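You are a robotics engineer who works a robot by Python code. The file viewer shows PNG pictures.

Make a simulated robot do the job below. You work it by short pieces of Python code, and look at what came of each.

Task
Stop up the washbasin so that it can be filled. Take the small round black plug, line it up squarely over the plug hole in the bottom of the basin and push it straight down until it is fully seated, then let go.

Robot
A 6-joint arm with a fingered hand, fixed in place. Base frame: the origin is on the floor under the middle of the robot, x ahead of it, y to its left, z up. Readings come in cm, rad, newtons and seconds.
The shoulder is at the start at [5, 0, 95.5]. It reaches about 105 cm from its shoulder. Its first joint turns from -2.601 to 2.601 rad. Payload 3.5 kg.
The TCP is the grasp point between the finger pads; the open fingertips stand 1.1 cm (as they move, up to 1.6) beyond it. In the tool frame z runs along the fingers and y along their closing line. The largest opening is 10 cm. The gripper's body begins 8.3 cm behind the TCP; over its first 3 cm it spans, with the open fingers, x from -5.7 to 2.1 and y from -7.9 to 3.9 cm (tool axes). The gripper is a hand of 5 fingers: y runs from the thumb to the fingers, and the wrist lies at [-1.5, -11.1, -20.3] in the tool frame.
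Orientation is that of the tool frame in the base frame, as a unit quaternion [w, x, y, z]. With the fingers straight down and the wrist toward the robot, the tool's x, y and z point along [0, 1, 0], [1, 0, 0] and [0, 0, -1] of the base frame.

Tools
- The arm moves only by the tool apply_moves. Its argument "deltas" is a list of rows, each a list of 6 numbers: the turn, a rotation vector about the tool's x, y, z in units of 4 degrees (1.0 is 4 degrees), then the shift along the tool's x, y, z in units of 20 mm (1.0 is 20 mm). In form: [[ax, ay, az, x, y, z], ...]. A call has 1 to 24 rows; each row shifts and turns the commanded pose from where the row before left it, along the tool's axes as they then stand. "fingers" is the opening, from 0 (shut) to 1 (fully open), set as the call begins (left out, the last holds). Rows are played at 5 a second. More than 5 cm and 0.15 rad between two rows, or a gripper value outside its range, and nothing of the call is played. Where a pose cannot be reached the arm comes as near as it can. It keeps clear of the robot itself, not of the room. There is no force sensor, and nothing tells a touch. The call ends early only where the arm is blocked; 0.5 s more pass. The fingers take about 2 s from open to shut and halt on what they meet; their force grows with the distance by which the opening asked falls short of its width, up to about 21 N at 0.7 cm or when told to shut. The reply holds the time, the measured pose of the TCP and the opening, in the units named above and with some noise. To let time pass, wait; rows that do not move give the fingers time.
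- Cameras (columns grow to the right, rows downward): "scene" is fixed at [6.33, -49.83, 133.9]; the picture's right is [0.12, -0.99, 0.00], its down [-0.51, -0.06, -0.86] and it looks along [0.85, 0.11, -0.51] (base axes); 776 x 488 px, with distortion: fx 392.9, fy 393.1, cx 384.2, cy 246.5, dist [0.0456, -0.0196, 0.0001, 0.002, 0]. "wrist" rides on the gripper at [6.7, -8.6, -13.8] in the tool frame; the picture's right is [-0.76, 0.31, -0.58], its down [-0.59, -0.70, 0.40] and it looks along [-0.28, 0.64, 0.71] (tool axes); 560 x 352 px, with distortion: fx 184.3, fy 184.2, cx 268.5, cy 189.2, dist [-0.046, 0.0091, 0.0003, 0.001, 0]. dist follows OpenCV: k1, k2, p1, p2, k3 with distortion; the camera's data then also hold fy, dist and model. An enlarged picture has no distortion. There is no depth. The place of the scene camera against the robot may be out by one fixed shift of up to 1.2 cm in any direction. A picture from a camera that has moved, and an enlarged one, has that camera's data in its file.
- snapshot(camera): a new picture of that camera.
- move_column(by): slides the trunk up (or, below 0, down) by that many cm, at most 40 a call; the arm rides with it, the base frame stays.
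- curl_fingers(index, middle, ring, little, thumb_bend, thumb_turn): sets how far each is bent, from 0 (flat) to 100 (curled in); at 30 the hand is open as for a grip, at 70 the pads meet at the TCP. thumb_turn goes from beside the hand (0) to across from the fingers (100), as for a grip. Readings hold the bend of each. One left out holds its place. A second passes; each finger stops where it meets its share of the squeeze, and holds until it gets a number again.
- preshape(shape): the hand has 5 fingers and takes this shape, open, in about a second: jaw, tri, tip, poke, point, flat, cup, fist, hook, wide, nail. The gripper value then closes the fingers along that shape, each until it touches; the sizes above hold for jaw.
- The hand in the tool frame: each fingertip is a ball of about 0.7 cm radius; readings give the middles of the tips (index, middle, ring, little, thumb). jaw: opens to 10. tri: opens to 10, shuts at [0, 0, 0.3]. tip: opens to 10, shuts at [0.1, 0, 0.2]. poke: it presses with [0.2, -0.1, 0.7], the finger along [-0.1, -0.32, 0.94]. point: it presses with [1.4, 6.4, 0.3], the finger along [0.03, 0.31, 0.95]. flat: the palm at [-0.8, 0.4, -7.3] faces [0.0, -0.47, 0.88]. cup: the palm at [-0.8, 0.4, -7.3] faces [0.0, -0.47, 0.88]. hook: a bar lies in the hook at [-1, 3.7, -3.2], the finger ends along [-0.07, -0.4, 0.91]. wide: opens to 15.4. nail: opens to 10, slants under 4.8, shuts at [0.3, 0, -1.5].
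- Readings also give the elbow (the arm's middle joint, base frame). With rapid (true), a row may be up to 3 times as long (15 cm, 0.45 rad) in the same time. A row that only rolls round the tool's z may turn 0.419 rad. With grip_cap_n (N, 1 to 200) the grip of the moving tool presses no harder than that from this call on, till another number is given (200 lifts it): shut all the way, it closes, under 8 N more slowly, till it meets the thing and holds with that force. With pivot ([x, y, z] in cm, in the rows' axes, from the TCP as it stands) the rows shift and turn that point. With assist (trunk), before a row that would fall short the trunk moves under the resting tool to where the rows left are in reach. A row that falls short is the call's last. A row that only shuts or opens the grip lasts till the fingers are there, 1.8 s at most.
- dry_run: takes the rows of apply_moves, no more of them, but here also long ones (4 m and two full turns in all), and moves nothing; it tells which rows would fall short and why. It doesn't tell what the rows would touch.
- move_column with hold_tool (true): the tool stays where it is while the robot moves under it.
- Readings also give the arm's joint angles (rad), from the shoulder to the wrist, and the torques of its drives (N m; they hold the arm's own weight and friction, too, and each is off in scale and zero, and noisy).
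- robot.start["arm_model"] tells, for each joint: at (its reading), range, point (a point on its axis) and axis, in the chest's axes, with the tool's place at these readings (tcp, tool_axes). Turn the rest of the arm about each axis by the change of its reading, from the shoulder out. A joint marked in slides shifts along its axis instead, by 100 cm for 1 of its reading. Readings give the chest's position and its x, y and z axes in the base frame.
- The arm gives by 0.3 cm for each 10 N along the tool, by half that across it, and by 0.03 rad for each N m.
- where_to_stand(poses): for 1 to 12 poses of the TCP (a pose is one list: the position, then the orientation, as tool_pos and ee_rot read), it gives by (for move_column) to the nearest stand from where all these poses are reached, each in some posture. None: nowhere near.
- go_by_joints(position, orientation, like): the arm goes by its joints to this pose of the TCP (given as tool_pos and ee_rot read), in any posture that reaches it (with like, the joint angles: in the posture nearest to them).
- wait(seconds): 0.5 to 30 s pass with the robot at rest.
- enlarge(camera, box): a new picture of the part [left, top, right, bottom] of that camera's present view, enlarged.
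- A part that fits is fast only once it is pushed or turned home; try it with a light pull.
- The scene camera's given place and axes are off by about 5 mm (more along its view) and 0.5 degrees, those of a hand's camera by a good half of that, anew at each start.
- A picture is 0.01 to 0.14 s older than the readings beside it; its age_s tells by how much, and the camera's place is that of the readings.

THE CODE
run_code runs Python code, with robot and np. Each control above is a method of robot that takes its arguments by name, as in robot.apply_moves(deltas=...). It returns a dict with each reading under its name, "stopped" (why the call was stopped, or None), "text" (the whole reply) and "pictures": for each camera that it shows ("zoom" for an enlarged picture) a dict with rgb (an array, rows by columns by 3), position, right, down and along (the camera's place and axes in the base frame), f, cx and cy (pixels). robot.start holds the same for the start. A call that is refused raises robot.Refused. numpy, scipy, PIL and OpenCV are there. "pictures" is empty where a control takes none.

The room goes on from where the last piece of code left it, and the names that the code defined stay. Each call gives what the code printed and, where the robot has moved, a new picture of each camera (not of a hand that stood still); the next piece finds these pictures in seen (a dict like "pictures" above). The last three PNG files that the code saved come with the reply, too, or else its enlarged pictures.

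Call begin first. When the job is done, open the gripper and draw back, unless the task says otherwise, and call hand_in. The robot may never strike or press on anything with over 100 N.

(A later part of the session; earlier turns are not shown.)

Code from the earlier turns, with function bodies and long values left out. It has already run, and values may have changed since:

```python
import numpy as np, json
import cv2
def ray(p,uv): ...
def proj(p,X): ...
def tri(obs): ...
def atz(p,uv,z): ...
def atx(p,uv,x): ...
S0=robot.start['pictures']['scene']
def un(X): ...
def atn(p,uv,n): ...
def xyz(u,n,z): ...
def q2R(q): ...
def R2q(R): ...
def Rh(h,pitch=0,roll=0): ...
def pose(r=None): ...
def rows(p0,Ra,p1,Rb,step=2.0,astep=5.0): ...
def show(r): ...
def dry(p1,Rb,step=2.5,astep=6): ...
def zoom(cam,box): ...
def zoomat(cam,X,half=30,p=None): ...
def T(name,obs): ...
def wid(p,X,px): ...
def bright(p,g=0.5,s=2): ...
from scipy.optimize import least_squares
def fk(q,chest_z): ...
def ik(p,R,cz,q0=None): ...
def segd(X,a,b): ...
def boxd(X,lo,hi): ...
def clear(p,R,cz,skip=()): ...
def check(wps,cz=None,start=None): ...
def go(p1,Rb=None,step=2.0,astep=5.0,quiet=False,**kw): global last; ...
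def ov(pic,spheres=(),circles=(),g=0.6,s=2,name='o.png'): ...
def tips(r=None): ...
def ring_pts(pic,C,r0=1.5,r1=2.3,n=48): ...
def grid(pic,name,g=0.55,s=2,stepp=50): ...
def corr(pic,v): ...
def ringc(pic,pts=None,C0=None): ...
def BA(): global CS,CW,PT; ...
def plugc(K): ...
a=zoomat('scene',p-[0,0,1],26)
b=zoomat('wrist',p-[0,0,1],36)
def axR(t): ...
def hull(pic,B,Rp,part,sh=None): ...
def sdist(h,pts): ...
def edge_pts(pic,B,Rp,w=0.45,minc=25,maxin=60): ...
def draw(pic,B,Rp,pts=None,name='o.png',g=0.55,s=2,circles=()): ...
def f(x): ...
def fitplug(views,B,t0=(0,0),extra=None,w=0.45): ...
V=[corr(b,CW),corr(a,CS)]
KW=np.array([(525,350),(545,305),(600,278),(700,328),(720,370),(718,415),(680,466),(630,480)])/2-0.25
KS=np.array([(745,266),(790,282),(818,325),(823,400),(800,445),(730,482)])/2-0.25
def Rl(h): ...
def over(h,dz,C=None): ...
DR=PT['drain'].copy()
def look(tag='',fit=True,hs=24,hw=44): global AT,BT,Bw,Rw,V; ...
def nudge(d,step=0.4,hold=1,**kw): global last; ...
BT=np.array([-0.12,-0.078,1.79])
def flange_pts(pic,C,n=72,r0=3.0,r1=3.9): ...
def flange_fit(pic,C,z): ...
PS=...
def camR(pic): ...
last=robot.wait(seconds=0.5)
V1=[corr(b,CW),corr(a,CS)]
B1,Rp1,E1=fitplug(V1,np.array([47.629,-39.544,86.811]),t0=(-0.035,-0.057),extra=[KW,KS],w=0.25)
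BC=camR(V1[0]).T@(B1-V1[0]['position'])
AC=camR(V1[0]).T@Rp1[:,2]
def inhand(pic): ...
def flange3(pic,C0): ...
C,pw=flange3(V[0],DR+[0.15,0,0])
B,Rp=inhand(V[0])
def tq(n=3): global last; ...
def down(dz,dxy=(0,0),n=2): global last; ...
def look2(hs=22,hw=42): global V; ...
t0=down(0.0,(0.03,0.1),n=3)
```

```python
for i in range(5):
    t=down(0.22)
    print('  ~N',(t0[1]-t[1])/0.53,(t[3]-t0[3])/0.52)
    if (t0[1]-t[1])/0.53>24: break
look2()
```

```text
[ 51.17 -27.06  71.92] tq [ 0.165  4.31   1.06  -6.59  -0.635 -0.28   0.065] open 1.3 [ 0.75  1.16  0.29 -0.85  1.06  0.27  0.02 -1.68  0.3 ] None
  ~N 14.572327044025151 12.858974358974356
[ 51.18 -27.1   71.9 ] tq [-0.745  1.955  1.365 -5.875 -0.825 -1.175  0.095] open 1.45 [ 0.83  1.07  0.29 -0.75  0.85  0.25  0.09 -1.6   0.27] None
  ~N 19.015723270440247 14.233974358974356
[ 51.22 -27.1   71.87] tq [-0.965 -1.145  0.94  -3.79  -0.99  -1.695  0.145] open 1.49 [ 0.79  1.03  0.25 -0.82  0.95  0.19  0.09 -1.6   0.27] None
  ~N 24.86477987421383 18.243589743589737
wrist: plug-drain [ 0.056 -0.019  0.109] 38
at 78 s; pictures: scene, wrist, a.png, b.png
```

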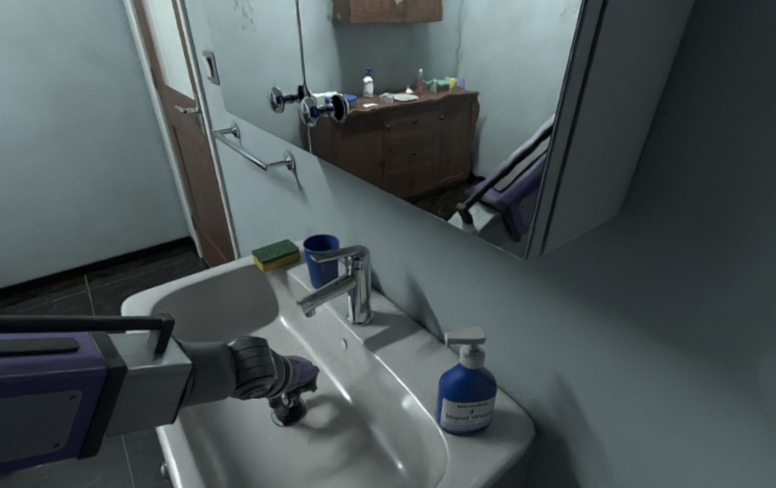

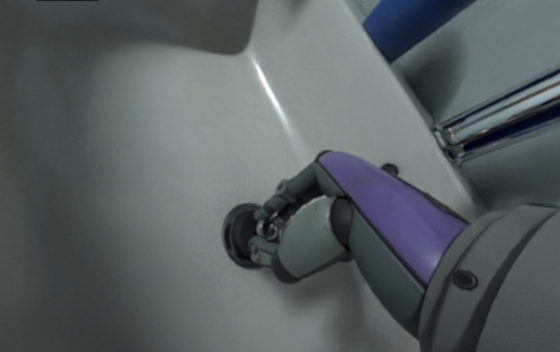

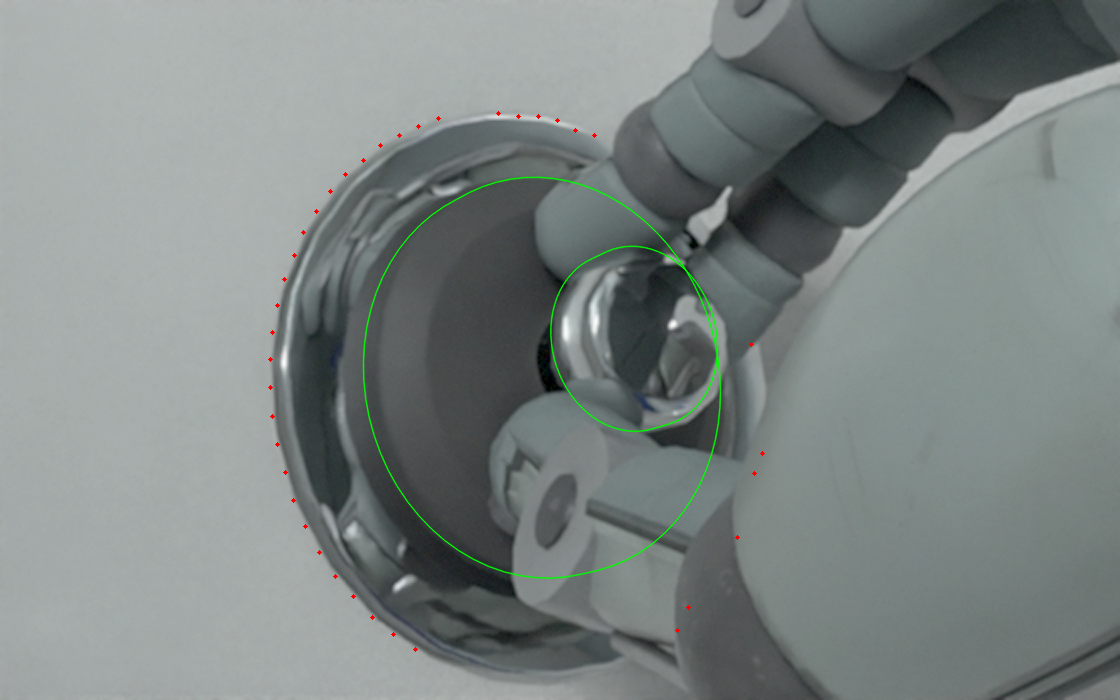

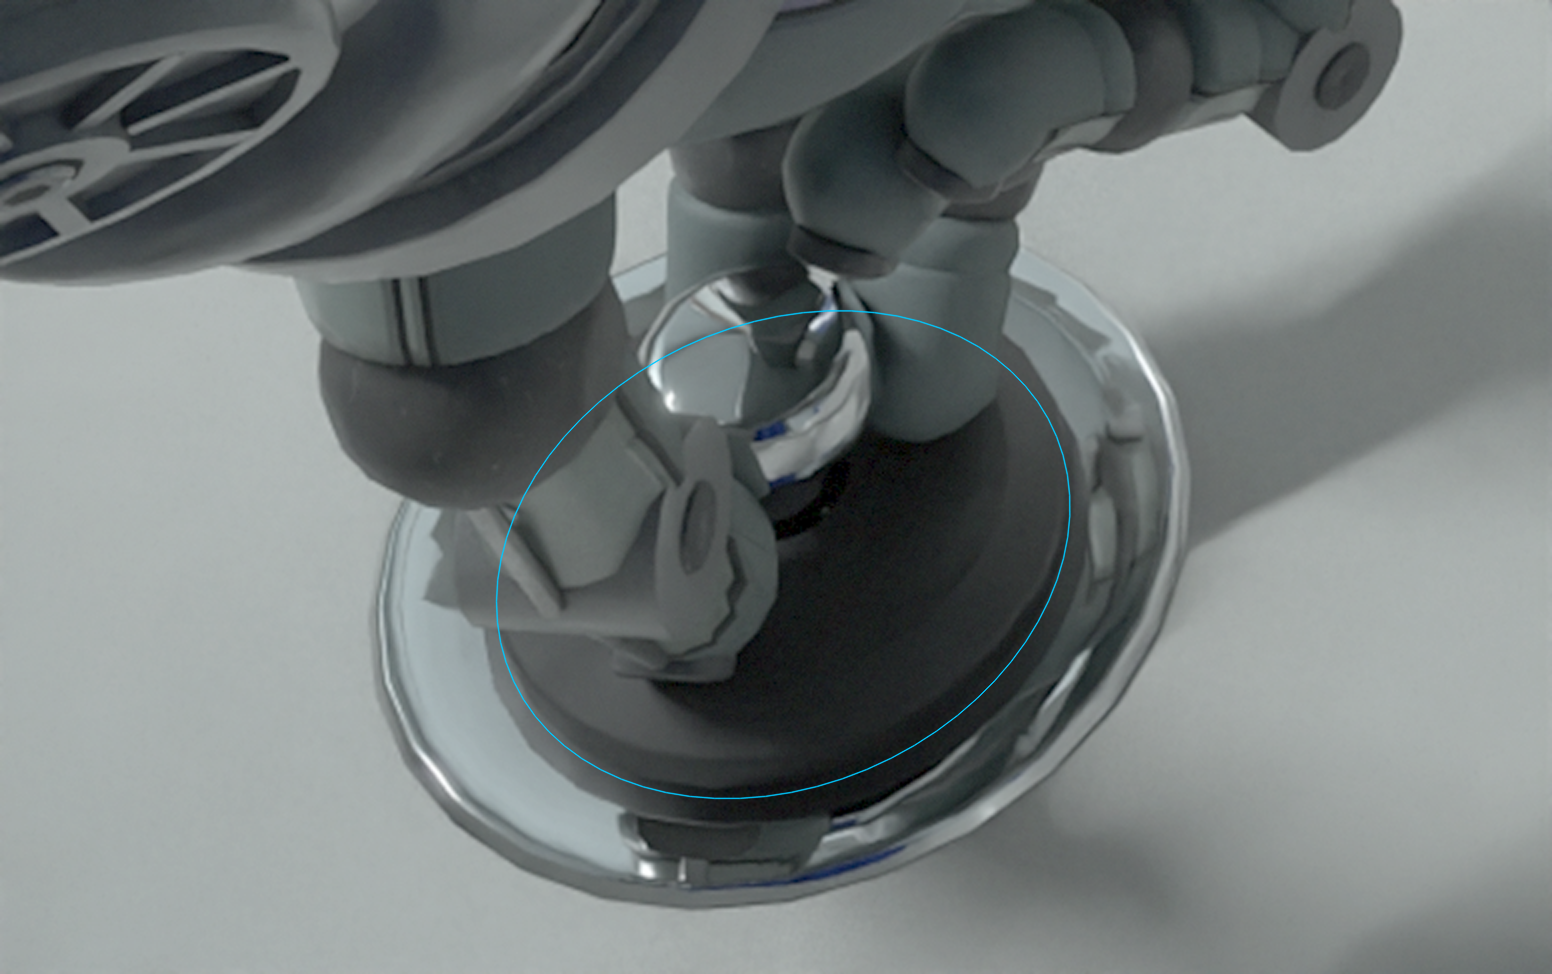

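```python
Sref=V[1]
def knobshift():
    s=zoomat('scene',DR+[0,0,0.7],22,corr(S0,CS))
    out=[]
    for (x0,y0,x1,y1) in [(385,170,440,245),(290,365,480,410)]:
        A=Sref['rgb'][y0:y1,x0:x1].mean(2).astype(np.float32);Bm=s['rgb'][y0-40:y1+40,x0-40:x1+40].mean(2).astype(np.float32)
        m=cv2.matchTemplate(Bm,A,cv2.TM_CCOEFF_NORMED);_,mx,_,loc=cv2.minMaxLoc(m);out.append((loc[0]-40,loc[1]-40,round(mx,2)))
    print('   shift px (61/cm)',out);return s
for dz in (0.5,0.4,0.2,0.15,0.15):
    t=down(-dz,n=3);print('  ~N',(t0[1]-t[1])/0.53,(t[3]-t0[3])/0.52);s_=knobshift()
look2()
```

```text
[ 51.16 -27.09  71.93] tq [-1.26   4.54   1.    -9.757 -0.273 -0.997  0.093] open 1.42 [ 0.76  1.08  0.31 -0.77  0.95  0.32  0.09 -1.6   0.27] None
  ~N 14.138364779874209 6.769230769230765
   shift px (61/cm) [(0, 0, 0.99), (0, 0, 0.99)]
[ 51.18 -27.03  72.02] tq [ -1.113   9.527   1.087 -11.94    0.163  -0.14    0.107] open 1.31 [ 1.02  1.17  0.28 -0.77  0.95  0.32  0.11 -1.6   0.31] None
  ~N 4.729559748427671 2.570512820512819
   shift px (61/cm) [(-8, -1, 0.99), (-3, 0, 0.97)]
[ 51.09 -27.01  71.98] tq [ -0.787  11.01    1.207 -12.607   0.24    0.303   0.083] open 1.15 [ 0.9   1.23  0.29 -0.84  0.96  0.3   0.11 -1.6   0.31] None
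  ~N 1.9308176100628898 1.2884615384615348
   shift px (61/cm) [(-7, -1, 0.99), (-3, 0, 0.98)]
[ 51.03 -27.03  72.13] tq [ -0.713  12.027   1.167 -13.79    0.397   0.34    0.08 ] open 1.19 [ 0.84  1.19  0.3  -0.91  0.88  0.3   0.11 -1.6   0.31] None
  ~N 0.012578616352199872 -0.9871794871794911
   shift px (61/cm) [(-6, 0, 0.97), (-5, 4, 0.96)]
[ 51.16 -26.96  72.23] tq [ -0.423  12.067   1.43  -13.213   0.36    0.303   0.14 ] open 1.1 [ 0.89  1.02  0.21 -1.01  0.84  0.24  0.01 -1.75  0.34] None
  ~N -0.06289308176101277 0.12179487179487034
   shift px (61/cm) [(0, -3, 0.98), (2, 3, 0.89)]
wrist: plug-drain [ 0.021 -0.02   0.291] 37
at 89 s; pictures: scene, wrist, a.png, b.png
```

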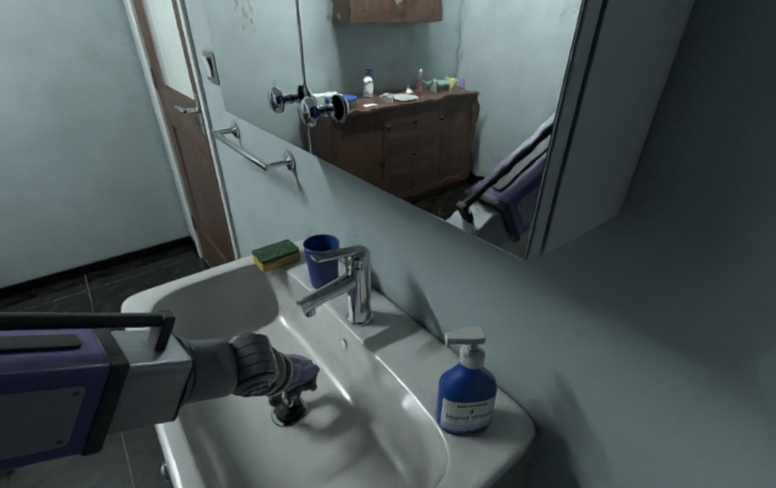

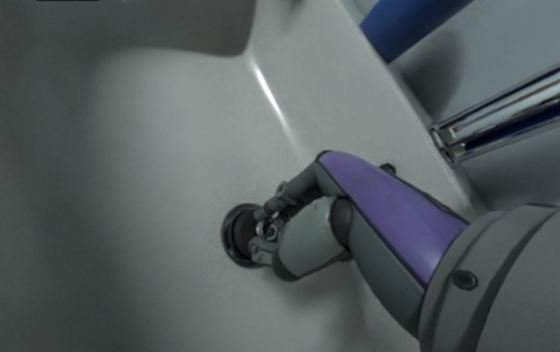

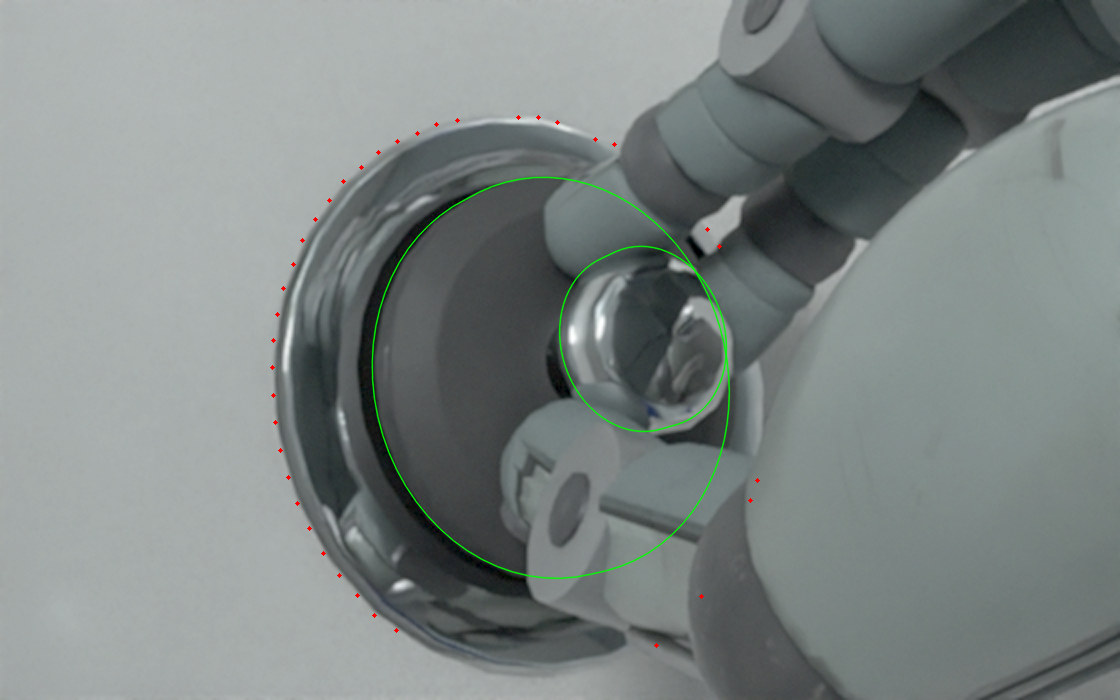

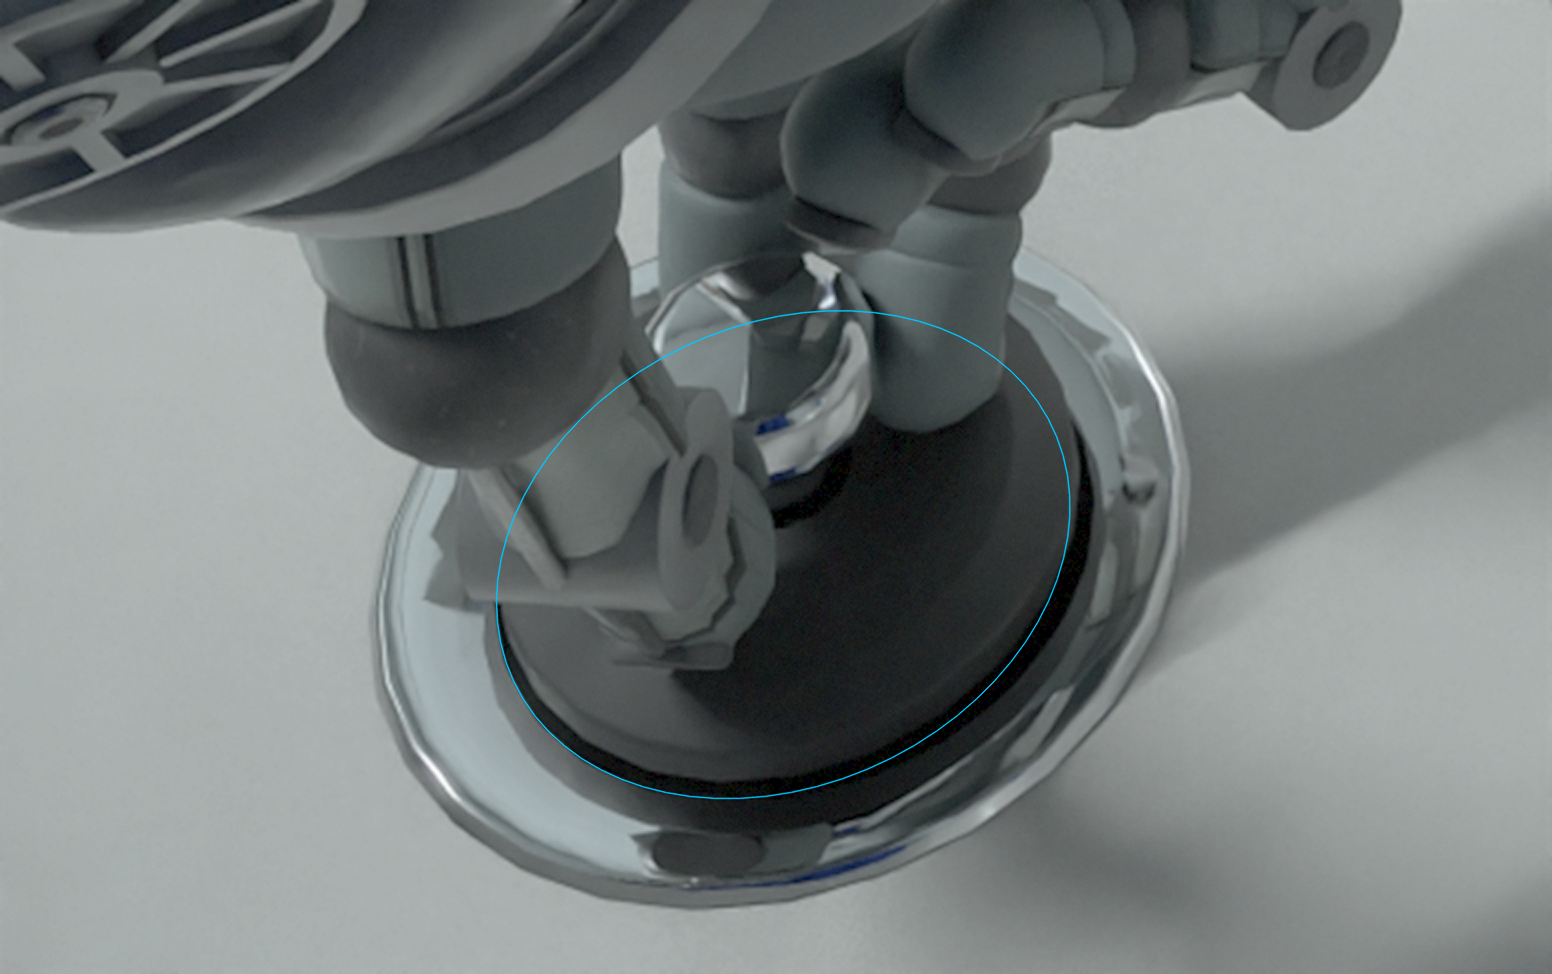

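```python
tot=0
for dz in (0.4,0.4,0.4,0.3,0.25,0.25,0.2):
    t=down(dz,n=2);tot+=dz;F=(t0[1]-t[1])/0.53;print('  total',round(tot,2),'~N',F,(t[3]-t0[3])/0.52);s_=knobshift()
    if F>38 or last['stopped']: break
look2()
```

```text
[ 51.26 -27.21  71.97] tq [ -1.775  10.165   1.375 -13.315   0.3    -0.075   0.115] open 1.28 [ 0.67  1.13  0.31 -0.9   0.95  0.32 -0.01 -1.61  0.25] None
  total 0.4 ~N 3.5251572327044003 -0.07371794871795
   shift px (61/cm) [(3, 1, 0.99), (-1, 2, 0.95)]
[ 51.35 -27.05  71.95] tq [-1.405  5.58   0.98  -8.43  -0.04  -0.755  0.08 ] open 1.29 [ 0.67  1.13  0.31 -0.96  0.8   0.31  0.09 -1.75  0.29] None
  total 0.8 ~N 12.176100628930813 9.32051282051282
   shift px (61/cm) [(1, 1, 0.99), (1, 0, 0.98)]
[ 51.14 -26.99  71.85] tq [-1.24   0.975  0.775 -5.965 -0.64  -1.31   0.125] open 1.1 [ 0.82  1.11  0.28 -0.96  0.8   0.31  0.03 -1.58  0.31] None
  total 1.2 ~N 20.864779874213834 14.060897435897433
   shift px (61/cm) [(1, 1, 0.99), (1, 0, 0.99)]
[ 51.17 -27.01  71.83] tq [-0.745 -2.065  1.295 -0.25  -0.94  -1.13   0.02 ] open 1.13 [ 0.82  1.11  0.28 -0.86  0.78  0.17  0.03 -1.58  0.31] None
  total 1.5 ~N 26.600628930817603 25.051282051282048
   shift px (61/cm) [(1, 1, 0.99), (1, 0, 0.99)]
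[ 51.14 -27.    71.82] tq [-1.085 -5.88   0.995  0.55  -1.335 -1.875  0.045] open 1.16 [ 0.82  1.11  0.28 -0.86  0.78  0.17  0.03 -1.58  0.31] None
  total 1.75 ~N 33.79874213836477 26.589743589743588
   shift px (61/cm) [(1, 1, 0.99), (1, 0, 0.99)]
[ 51.13 -27.    71.81] tq [-0.615 -8.32   1.495  2.51  -1.71  -2.24  -0.035] open 1.2 [ 0.82  1.11  0.28 -0.86  0.78  0.17  0.   -1.59  0.19] None
  total 2.0 ~N 38.40251572327043 30.358974358974354
   shift px (61/cm) [(1, 2, 0.99), (1, 0, 0.99)]
wrist: plug-drain [0.009 0.005 0.038] 35
at 99 s; pictures: scene, wrist, a.png, b.png
```

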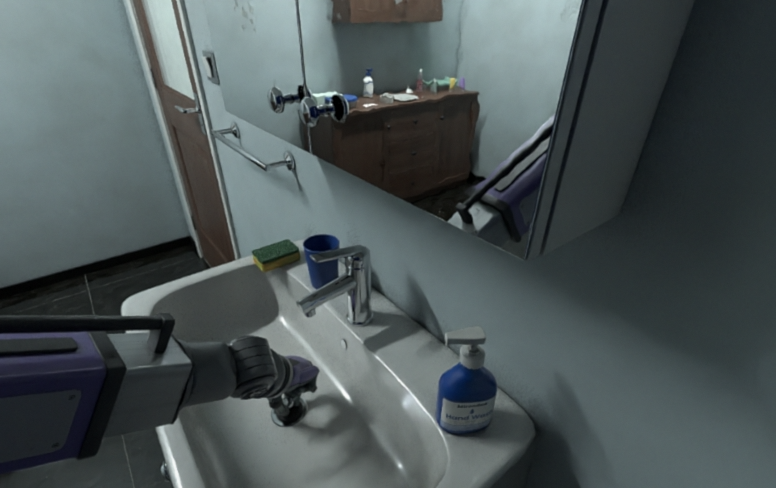

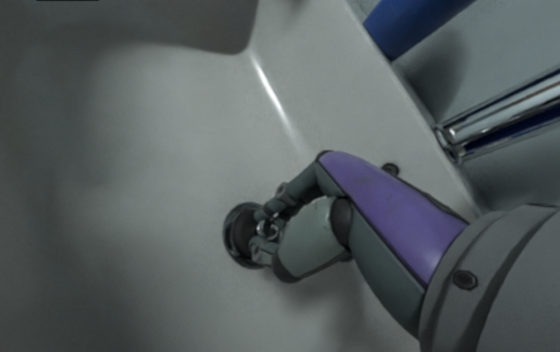

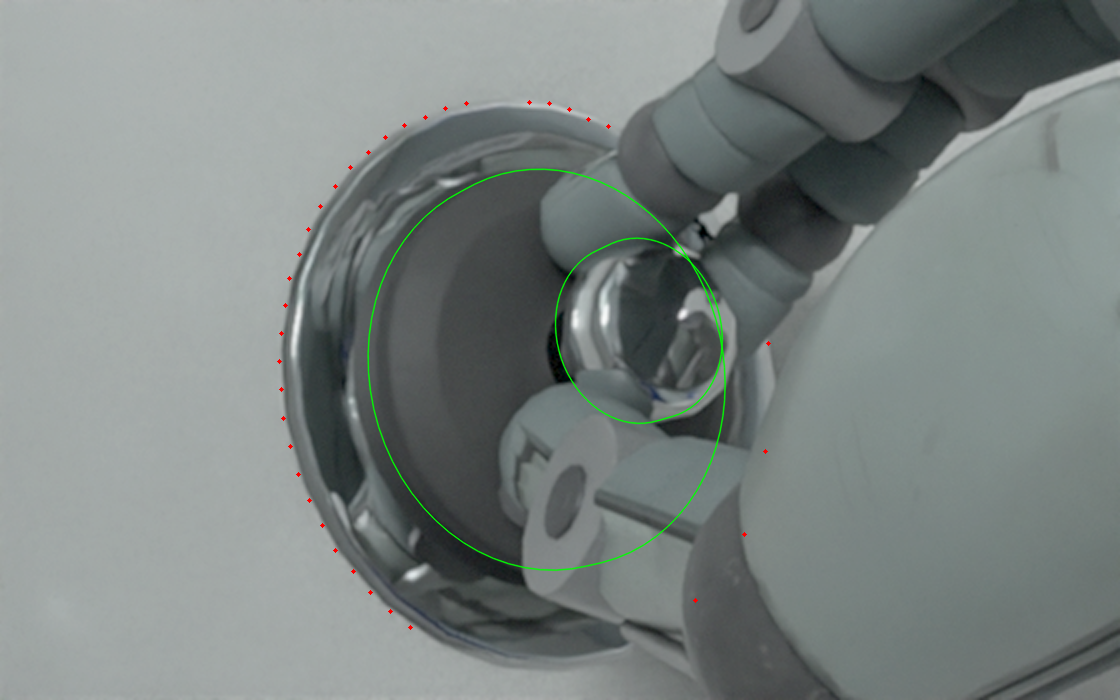

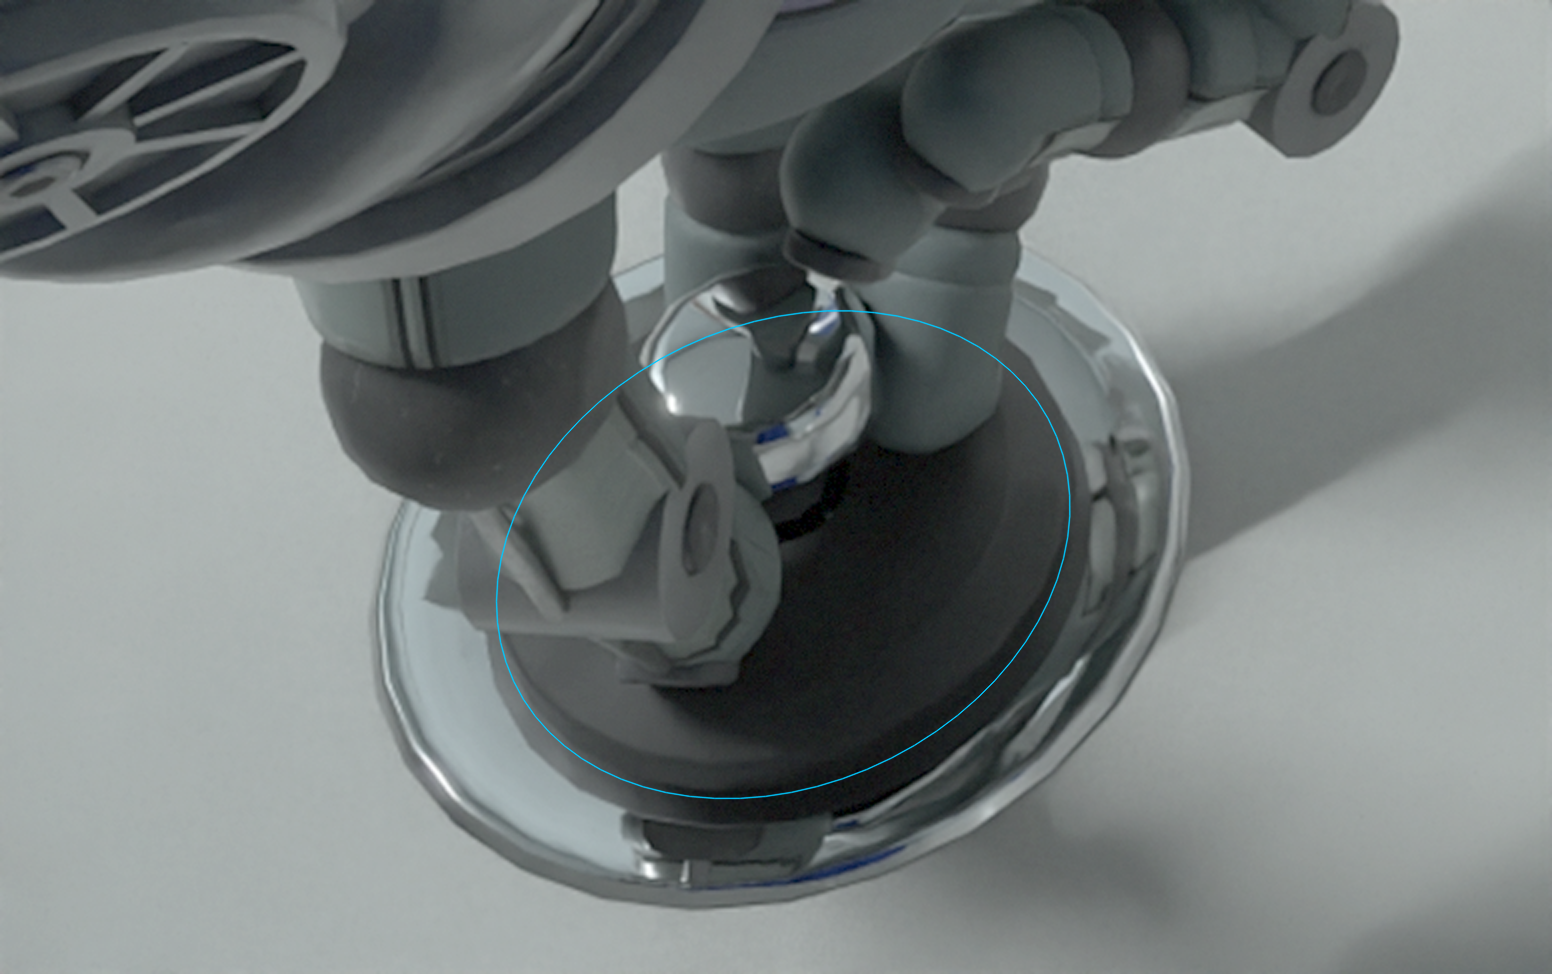

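```python
for dz in (0.6,0.6,0.4,0.2,0.15,0.15):
    t=down(-dz,n=3);tot-=dz;print('  total',round(tot,2),'~N',(t0[1]-t[1])/0.53,(t[3]-t0[3])/0.52);s_=knobshift()
look2()
```

```text
[ 51.14 -26.99  71.82] tq [-1.713 -0.883  1.003 -2.517 -0.733 -1.457  0.093] open 1.16 [ 0.82  1.11  0.28 -0.86  0.78  0.17 -0.03 -1.59  0.34] None
  total 1.4 ~N 24.37106918238993 20.692307692307686
   shift px (61/cm) [(1, 1, 0.99), (1, 0, 0.99)]
[ 51.14 -27.1   71.84] tq [-0.437  6.577  1.54  -9.793 -0.217 -0.387  0.097] open 1.09 [ 0.82  1.11  0.28 -0.91  0.85  0.26  0.06 -1.58  0.29] None
  total 0.8 ~N 10.295597484276724 6.698717948717947
   shift px (61/cm) [(0, 3, 0.99), (0, 1, 0.99)]
[ 51.06 -27.23  71.98] tq [ -1.42   11.297   1.44  -13.197   0.423   0.24    0.117] open 1.3 [ 0.82  1.11  0.28 -0.77  0.94  0.28  0.09 -1.58  0.25] None
  total 0.4 ~N 1.389937106918235 0.15384615384615055
   shift px (61/cm) [(1, -3, 0.97), (-4, 4, 0.91)]
[ 50.99 -27.14  72.16] tq [ -0.973  11.993   1.433 -13.287   0.353   0.387   0.1  ] open 1.11 [ 0.82  1.11  0.28 -0.92  0.91  0.34  0.09 -1.56  0.3 ] None
  total 0.2 ~N 0.07547169811320259 -0.019230769230772236
   shift px (61/cm) [(1, -6, 0.97), (-6, 7, 0.85)]
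[ 51.21 -27.04  72.37] tq [ -0.873  12.057   1.323 -13.51    0.33    0.397   0.09 ] open 1.12 [ 0.82  1.11  0.28 -0.92  0.91  0.34  0.09 -1.56  0.3 ] None
  total 0.05 ~N -0.04402515723270793 -0.4487179487179505
   shift px (61/cm) [(0, -15, 0.96), (-28, -3, 0.74)]
[ 51.14 -26.96  72.48] tq [ -1.2    12.053   1.057 -13.997   0.357   0.363   0.12 ] open 1.09 [ 0.82  1.11  0.28 -1.03  0.77  0.39  0.09 -1.56  0.3 ] None
  total -0.1 ~N -0.03773584905660967 -1.3846153846153824
   shift px (61/cm) [(-6, -22, 0.93), (-29, 1, 0.72)]
wrist: plug-drain [0.024 0.077 0.621] 34
at 112 s; pictures: scene, wrist, a.png, b.png
```

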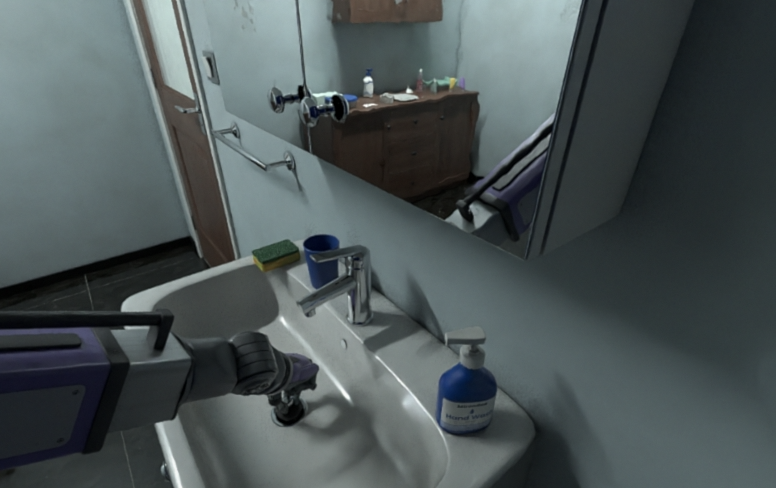

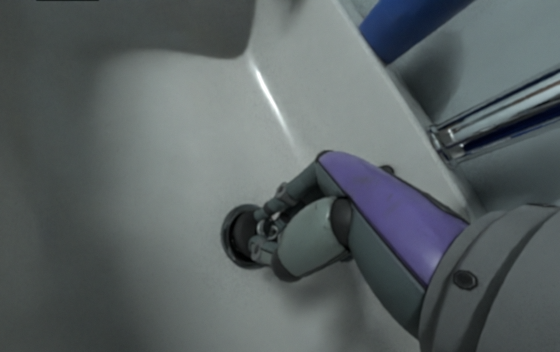

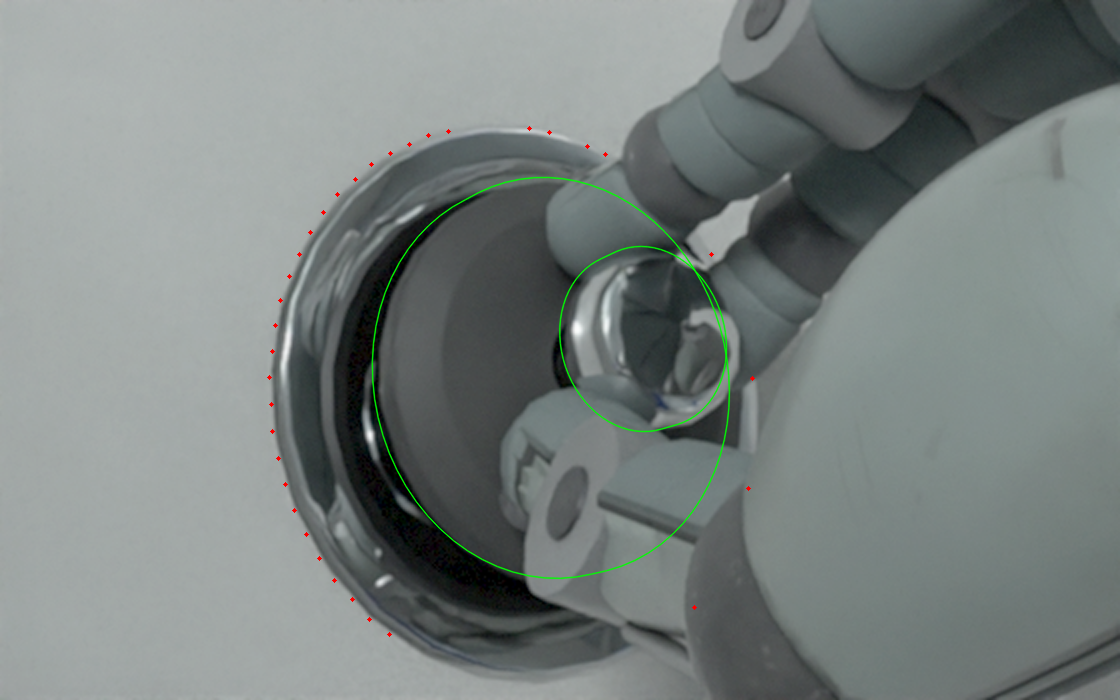

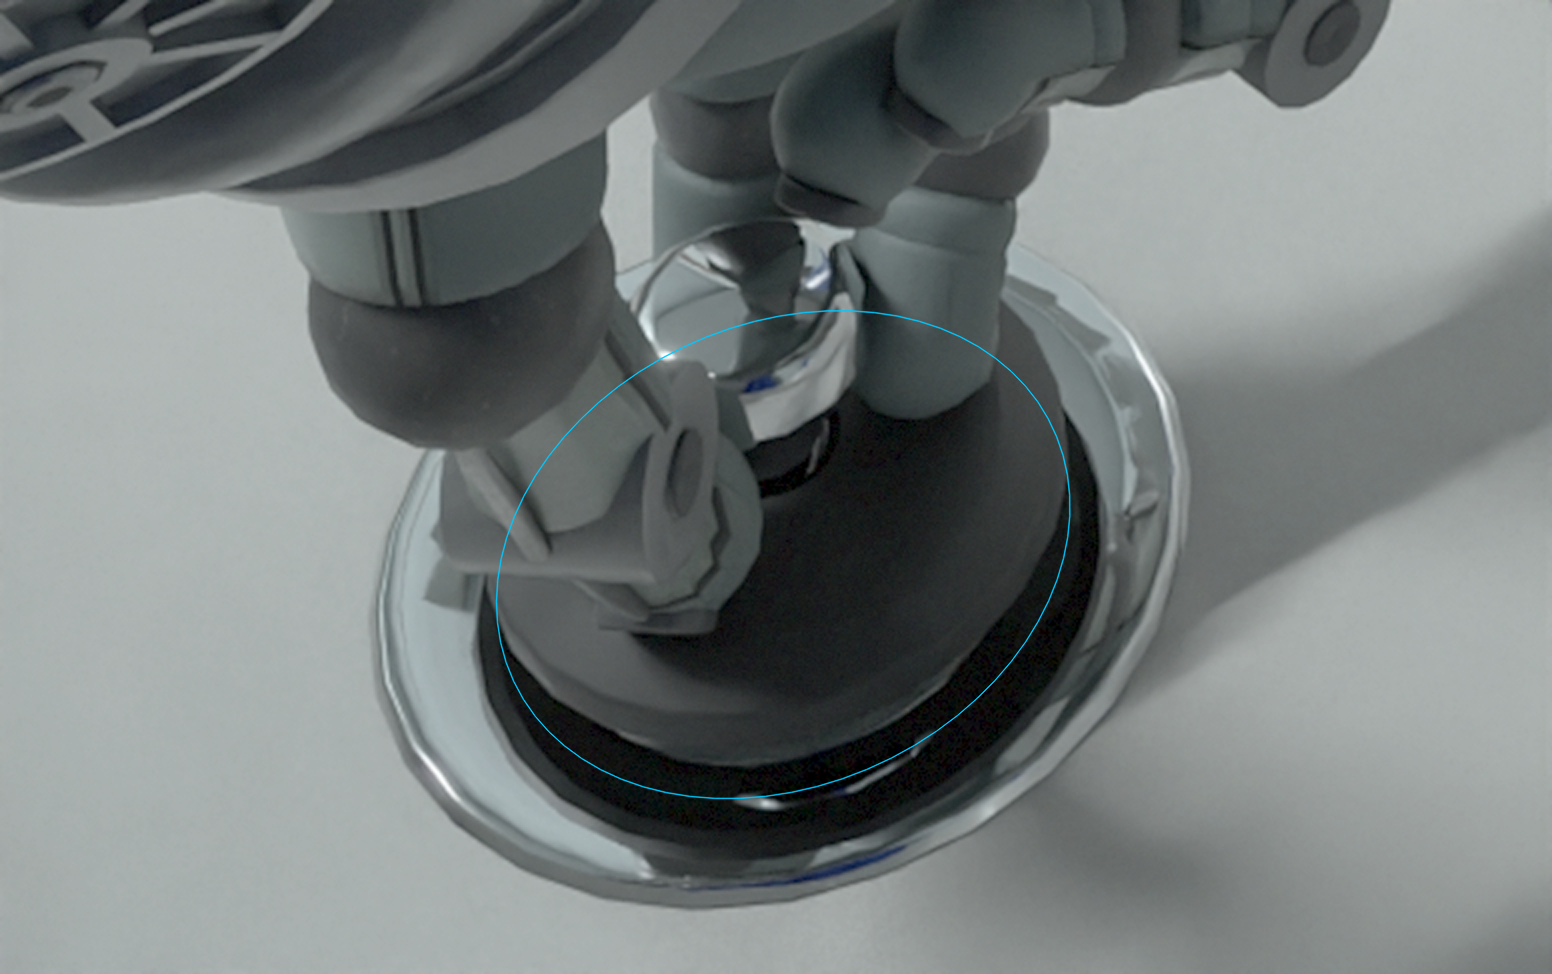

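```python
def knobloc():
    s=zoomat('scene',DR+[0,0,0.7],22,corr(S0,CS));x0,y0,x1,y1=385,170,440,245
    A=Sref['rgb'][y0:y1,x0:x1].mean(2).astype(np.float32);Bm=s['rgb'][y0-90:y1+90,x0-90:x1+90].mean(2).astype(np.float32)
    m=cv2.matchTemplate(Bm,A,cv2.TM_CCOEFF_NORMED);_,mx,_,loc=cv2.minMaxLoc(m);return (loc[0]-90,loc[1]-90,round(mx,2))
def mv(d,n=2):
    global last
    p,R=pose();row=[0,0,0]+[float(v) for v in R.T@np.array(d,float)/2/n]
    last=robot.apply_moves(deltas=[row]*n)
cur=np.array([0,0,tot])   # commanded offset: x, y, depth
def cmd(x,y,dep):
    global cur
    mv([x-cur[0],y-cur[1],-(dep-cur[2])]);cur=np.array([x,y,dep])
def force(n=2):
    t=tq(n);return (t0[1]-t[1])/0.53
for (x,y) in [(0,0),(0,0.3),(0,0.7),(0,-0.3),(0,-0.7),(0.5,0),(-0.5,0)]:
    cmd(cur[0],cur[1],-0.2);cmd(x,y,-0.2)
    for dep in (0.2,0.45,0.6,0.75,0.9,1.05):
        cmd(x,y,dep);F=force()
        if F>5: break
    print((x,y),'depth',dep,'F %.1f'%F,'contact at %.2f'%(dep-F/22),last['tool_pos'],knobloc())
cmd(cur[0],cur[1],-0.2);cmd(0,0,-0.2)
look2()
```

```text
(0, 0) depth 0.6 F 5.5 contact at 0.35 [51.1, -27.01, 71.87] (-8, 1, 0.98)
(0, 0.3) depth 0.9 F 9.1 contact at 0.49 [51.15, -26.6, 71.83] (-23, -4, 0.97)
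(0, 0.7) depth 0.75 F 8.9 contact at 0.35 [51.08, -26.32, 71.83] (-49, -6, 0.93)
(0, -0.3) depth 0.9 F 8.0 contact at 0.53 [51.14, -27.18, 71.91] (6, 4, 0.98)
(0, -0.7) depth 0.75 F 6.3 contact at 0.46 [51.17, -27.63, 71.89] (29, 6, 0.97)
(0.5, 0) depth 0.9 F 6.6 contact at 0.60 [51.77, -26.9, 71.92] (-4, -30, 0.96)
(-0.5, 0) depth 0.9 F 5.4 contact at 0.65 [50.74, -26.85, 71.96] (-22, 25, 0.97)
wrist: plug-drain [-0.038  0.088  0.807] 40
at 176 s; pictures: scene, wrist, a.png, b.png
```

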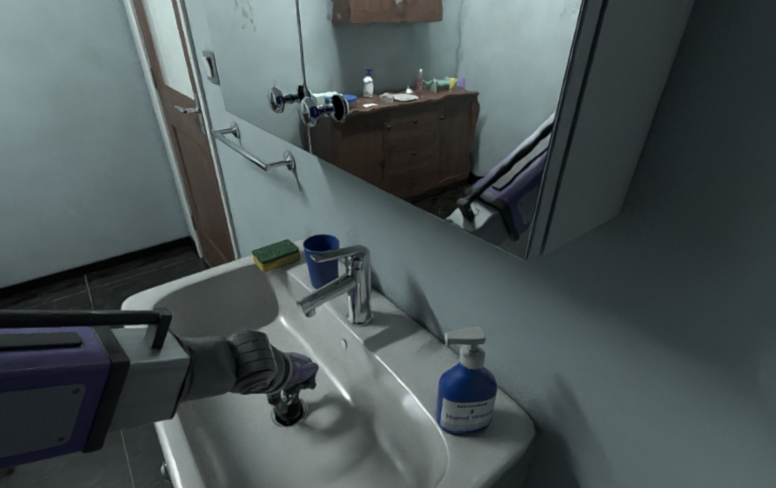

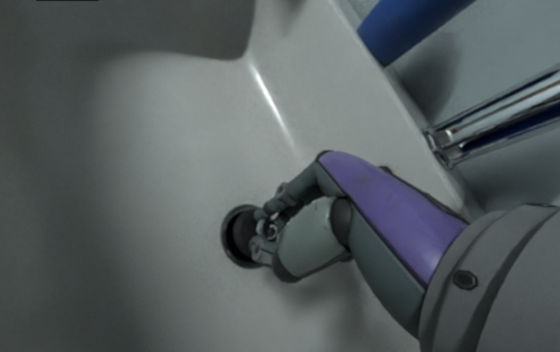

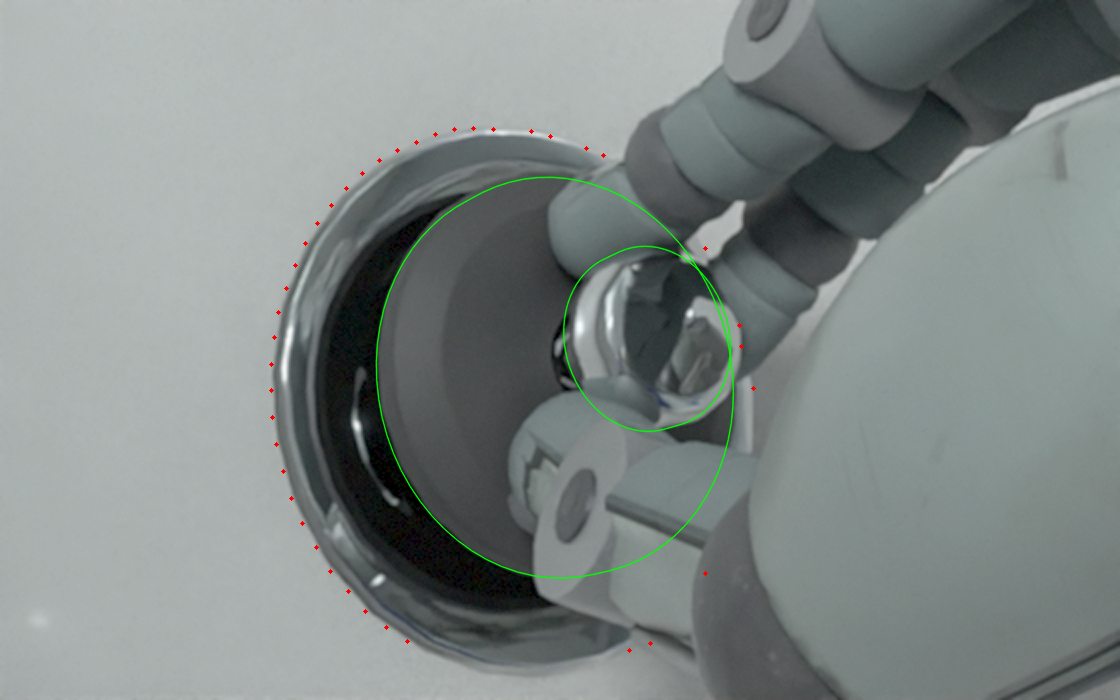

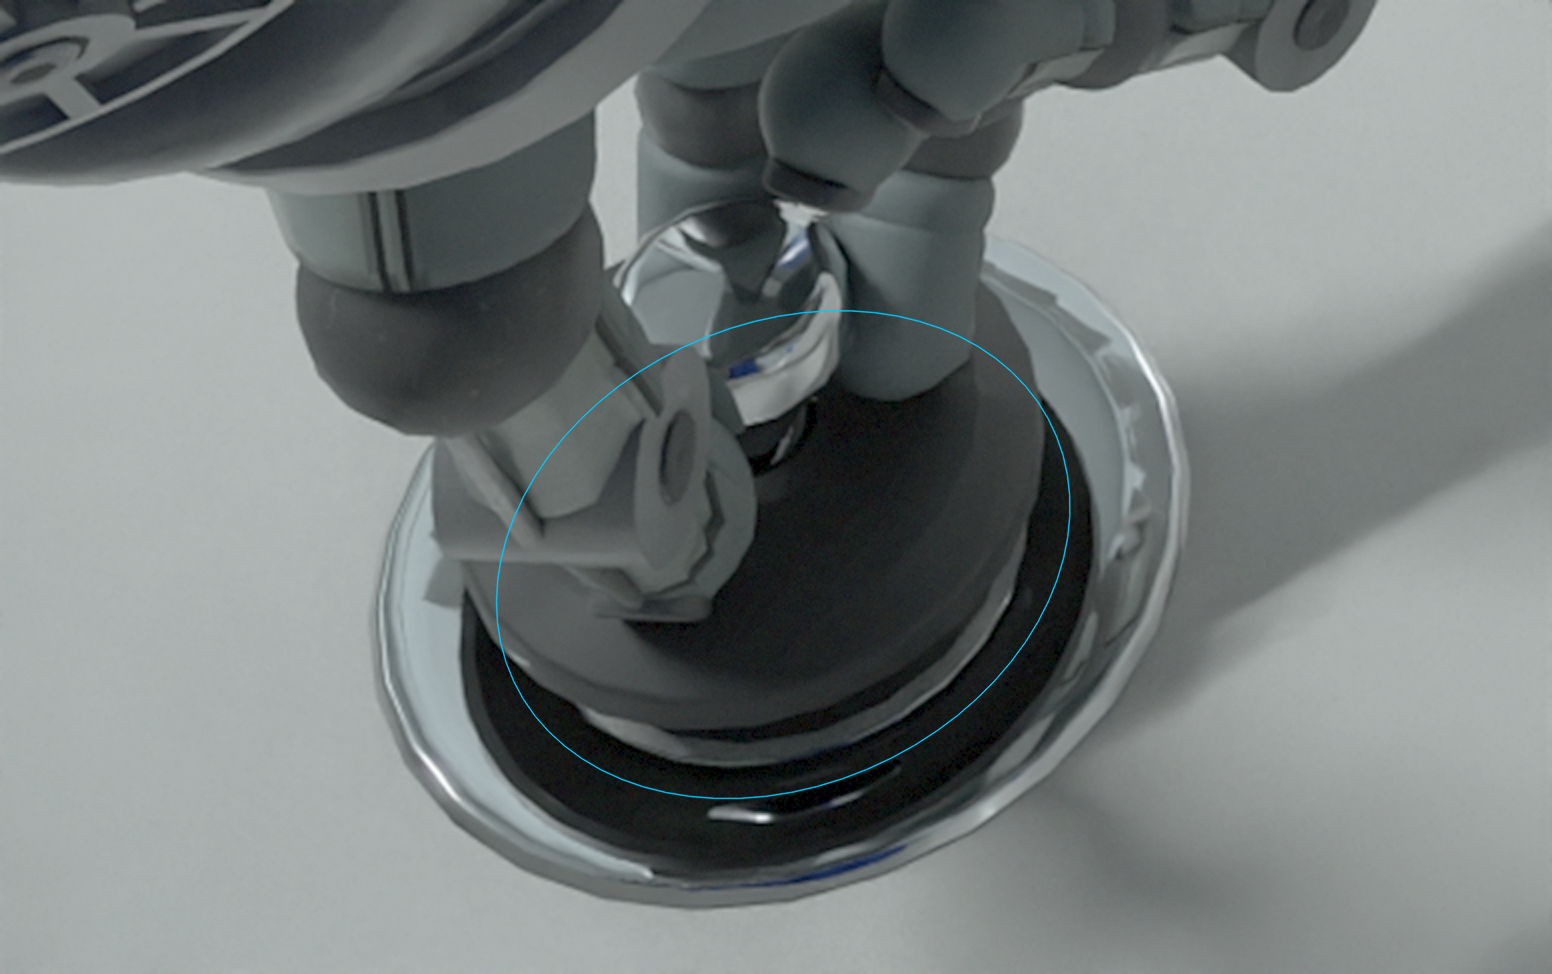

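```python
J=np.array([[16,-57],[-53,-8.6]])
xy=np.array([0.0,-0.12])
for it in range(5):
    cmd(cur[0],cur[1],-0.1);cmd(xy[0],xy[1],-0.1);cmd(xy[0],xy[1],0.4);cmd(xy[0],xy[1],0.9);F=force()
    k=knobloc();print(xy,'F %.1f'%F,k,last['tool_pos'])
    if np.hypot(k[0],k[1]-1)<3.2: break
    xy=xy-0.8*np.linalg.solve(J,[k[0],k[1]-1])
for dep in (1.2,1.5,1.8):
    cmd(xy[0],xy[1],dep);print(dep,'F %.1f'%force(),knobloc(),last['tool_pos'])
look2()
```

```text
[ 0.   -0.12] F 4.5 (-12, 1, 0.97) [51.15, -27.04, 71.9]
[ 0.026 -0.281] F 6.6 (-2, 1, 0.98) [51.23, -27.16, 72.04]
1.2 F 15.2 (-2, 1, 0.98) [51.24, -27.18, 72.03]
1.5 F 21.2 (-2, 1, 0.98) [51.22, -27.22, 72.02]
1.8 F 27.8 (-2, 1, 0.98) [51.25, -27.22, 72.0]
wrist: plug-drain [ 0.047 -0.08  -0.042] 37
at 188 s; pictures: scene, wrist, a.png, b.png
```

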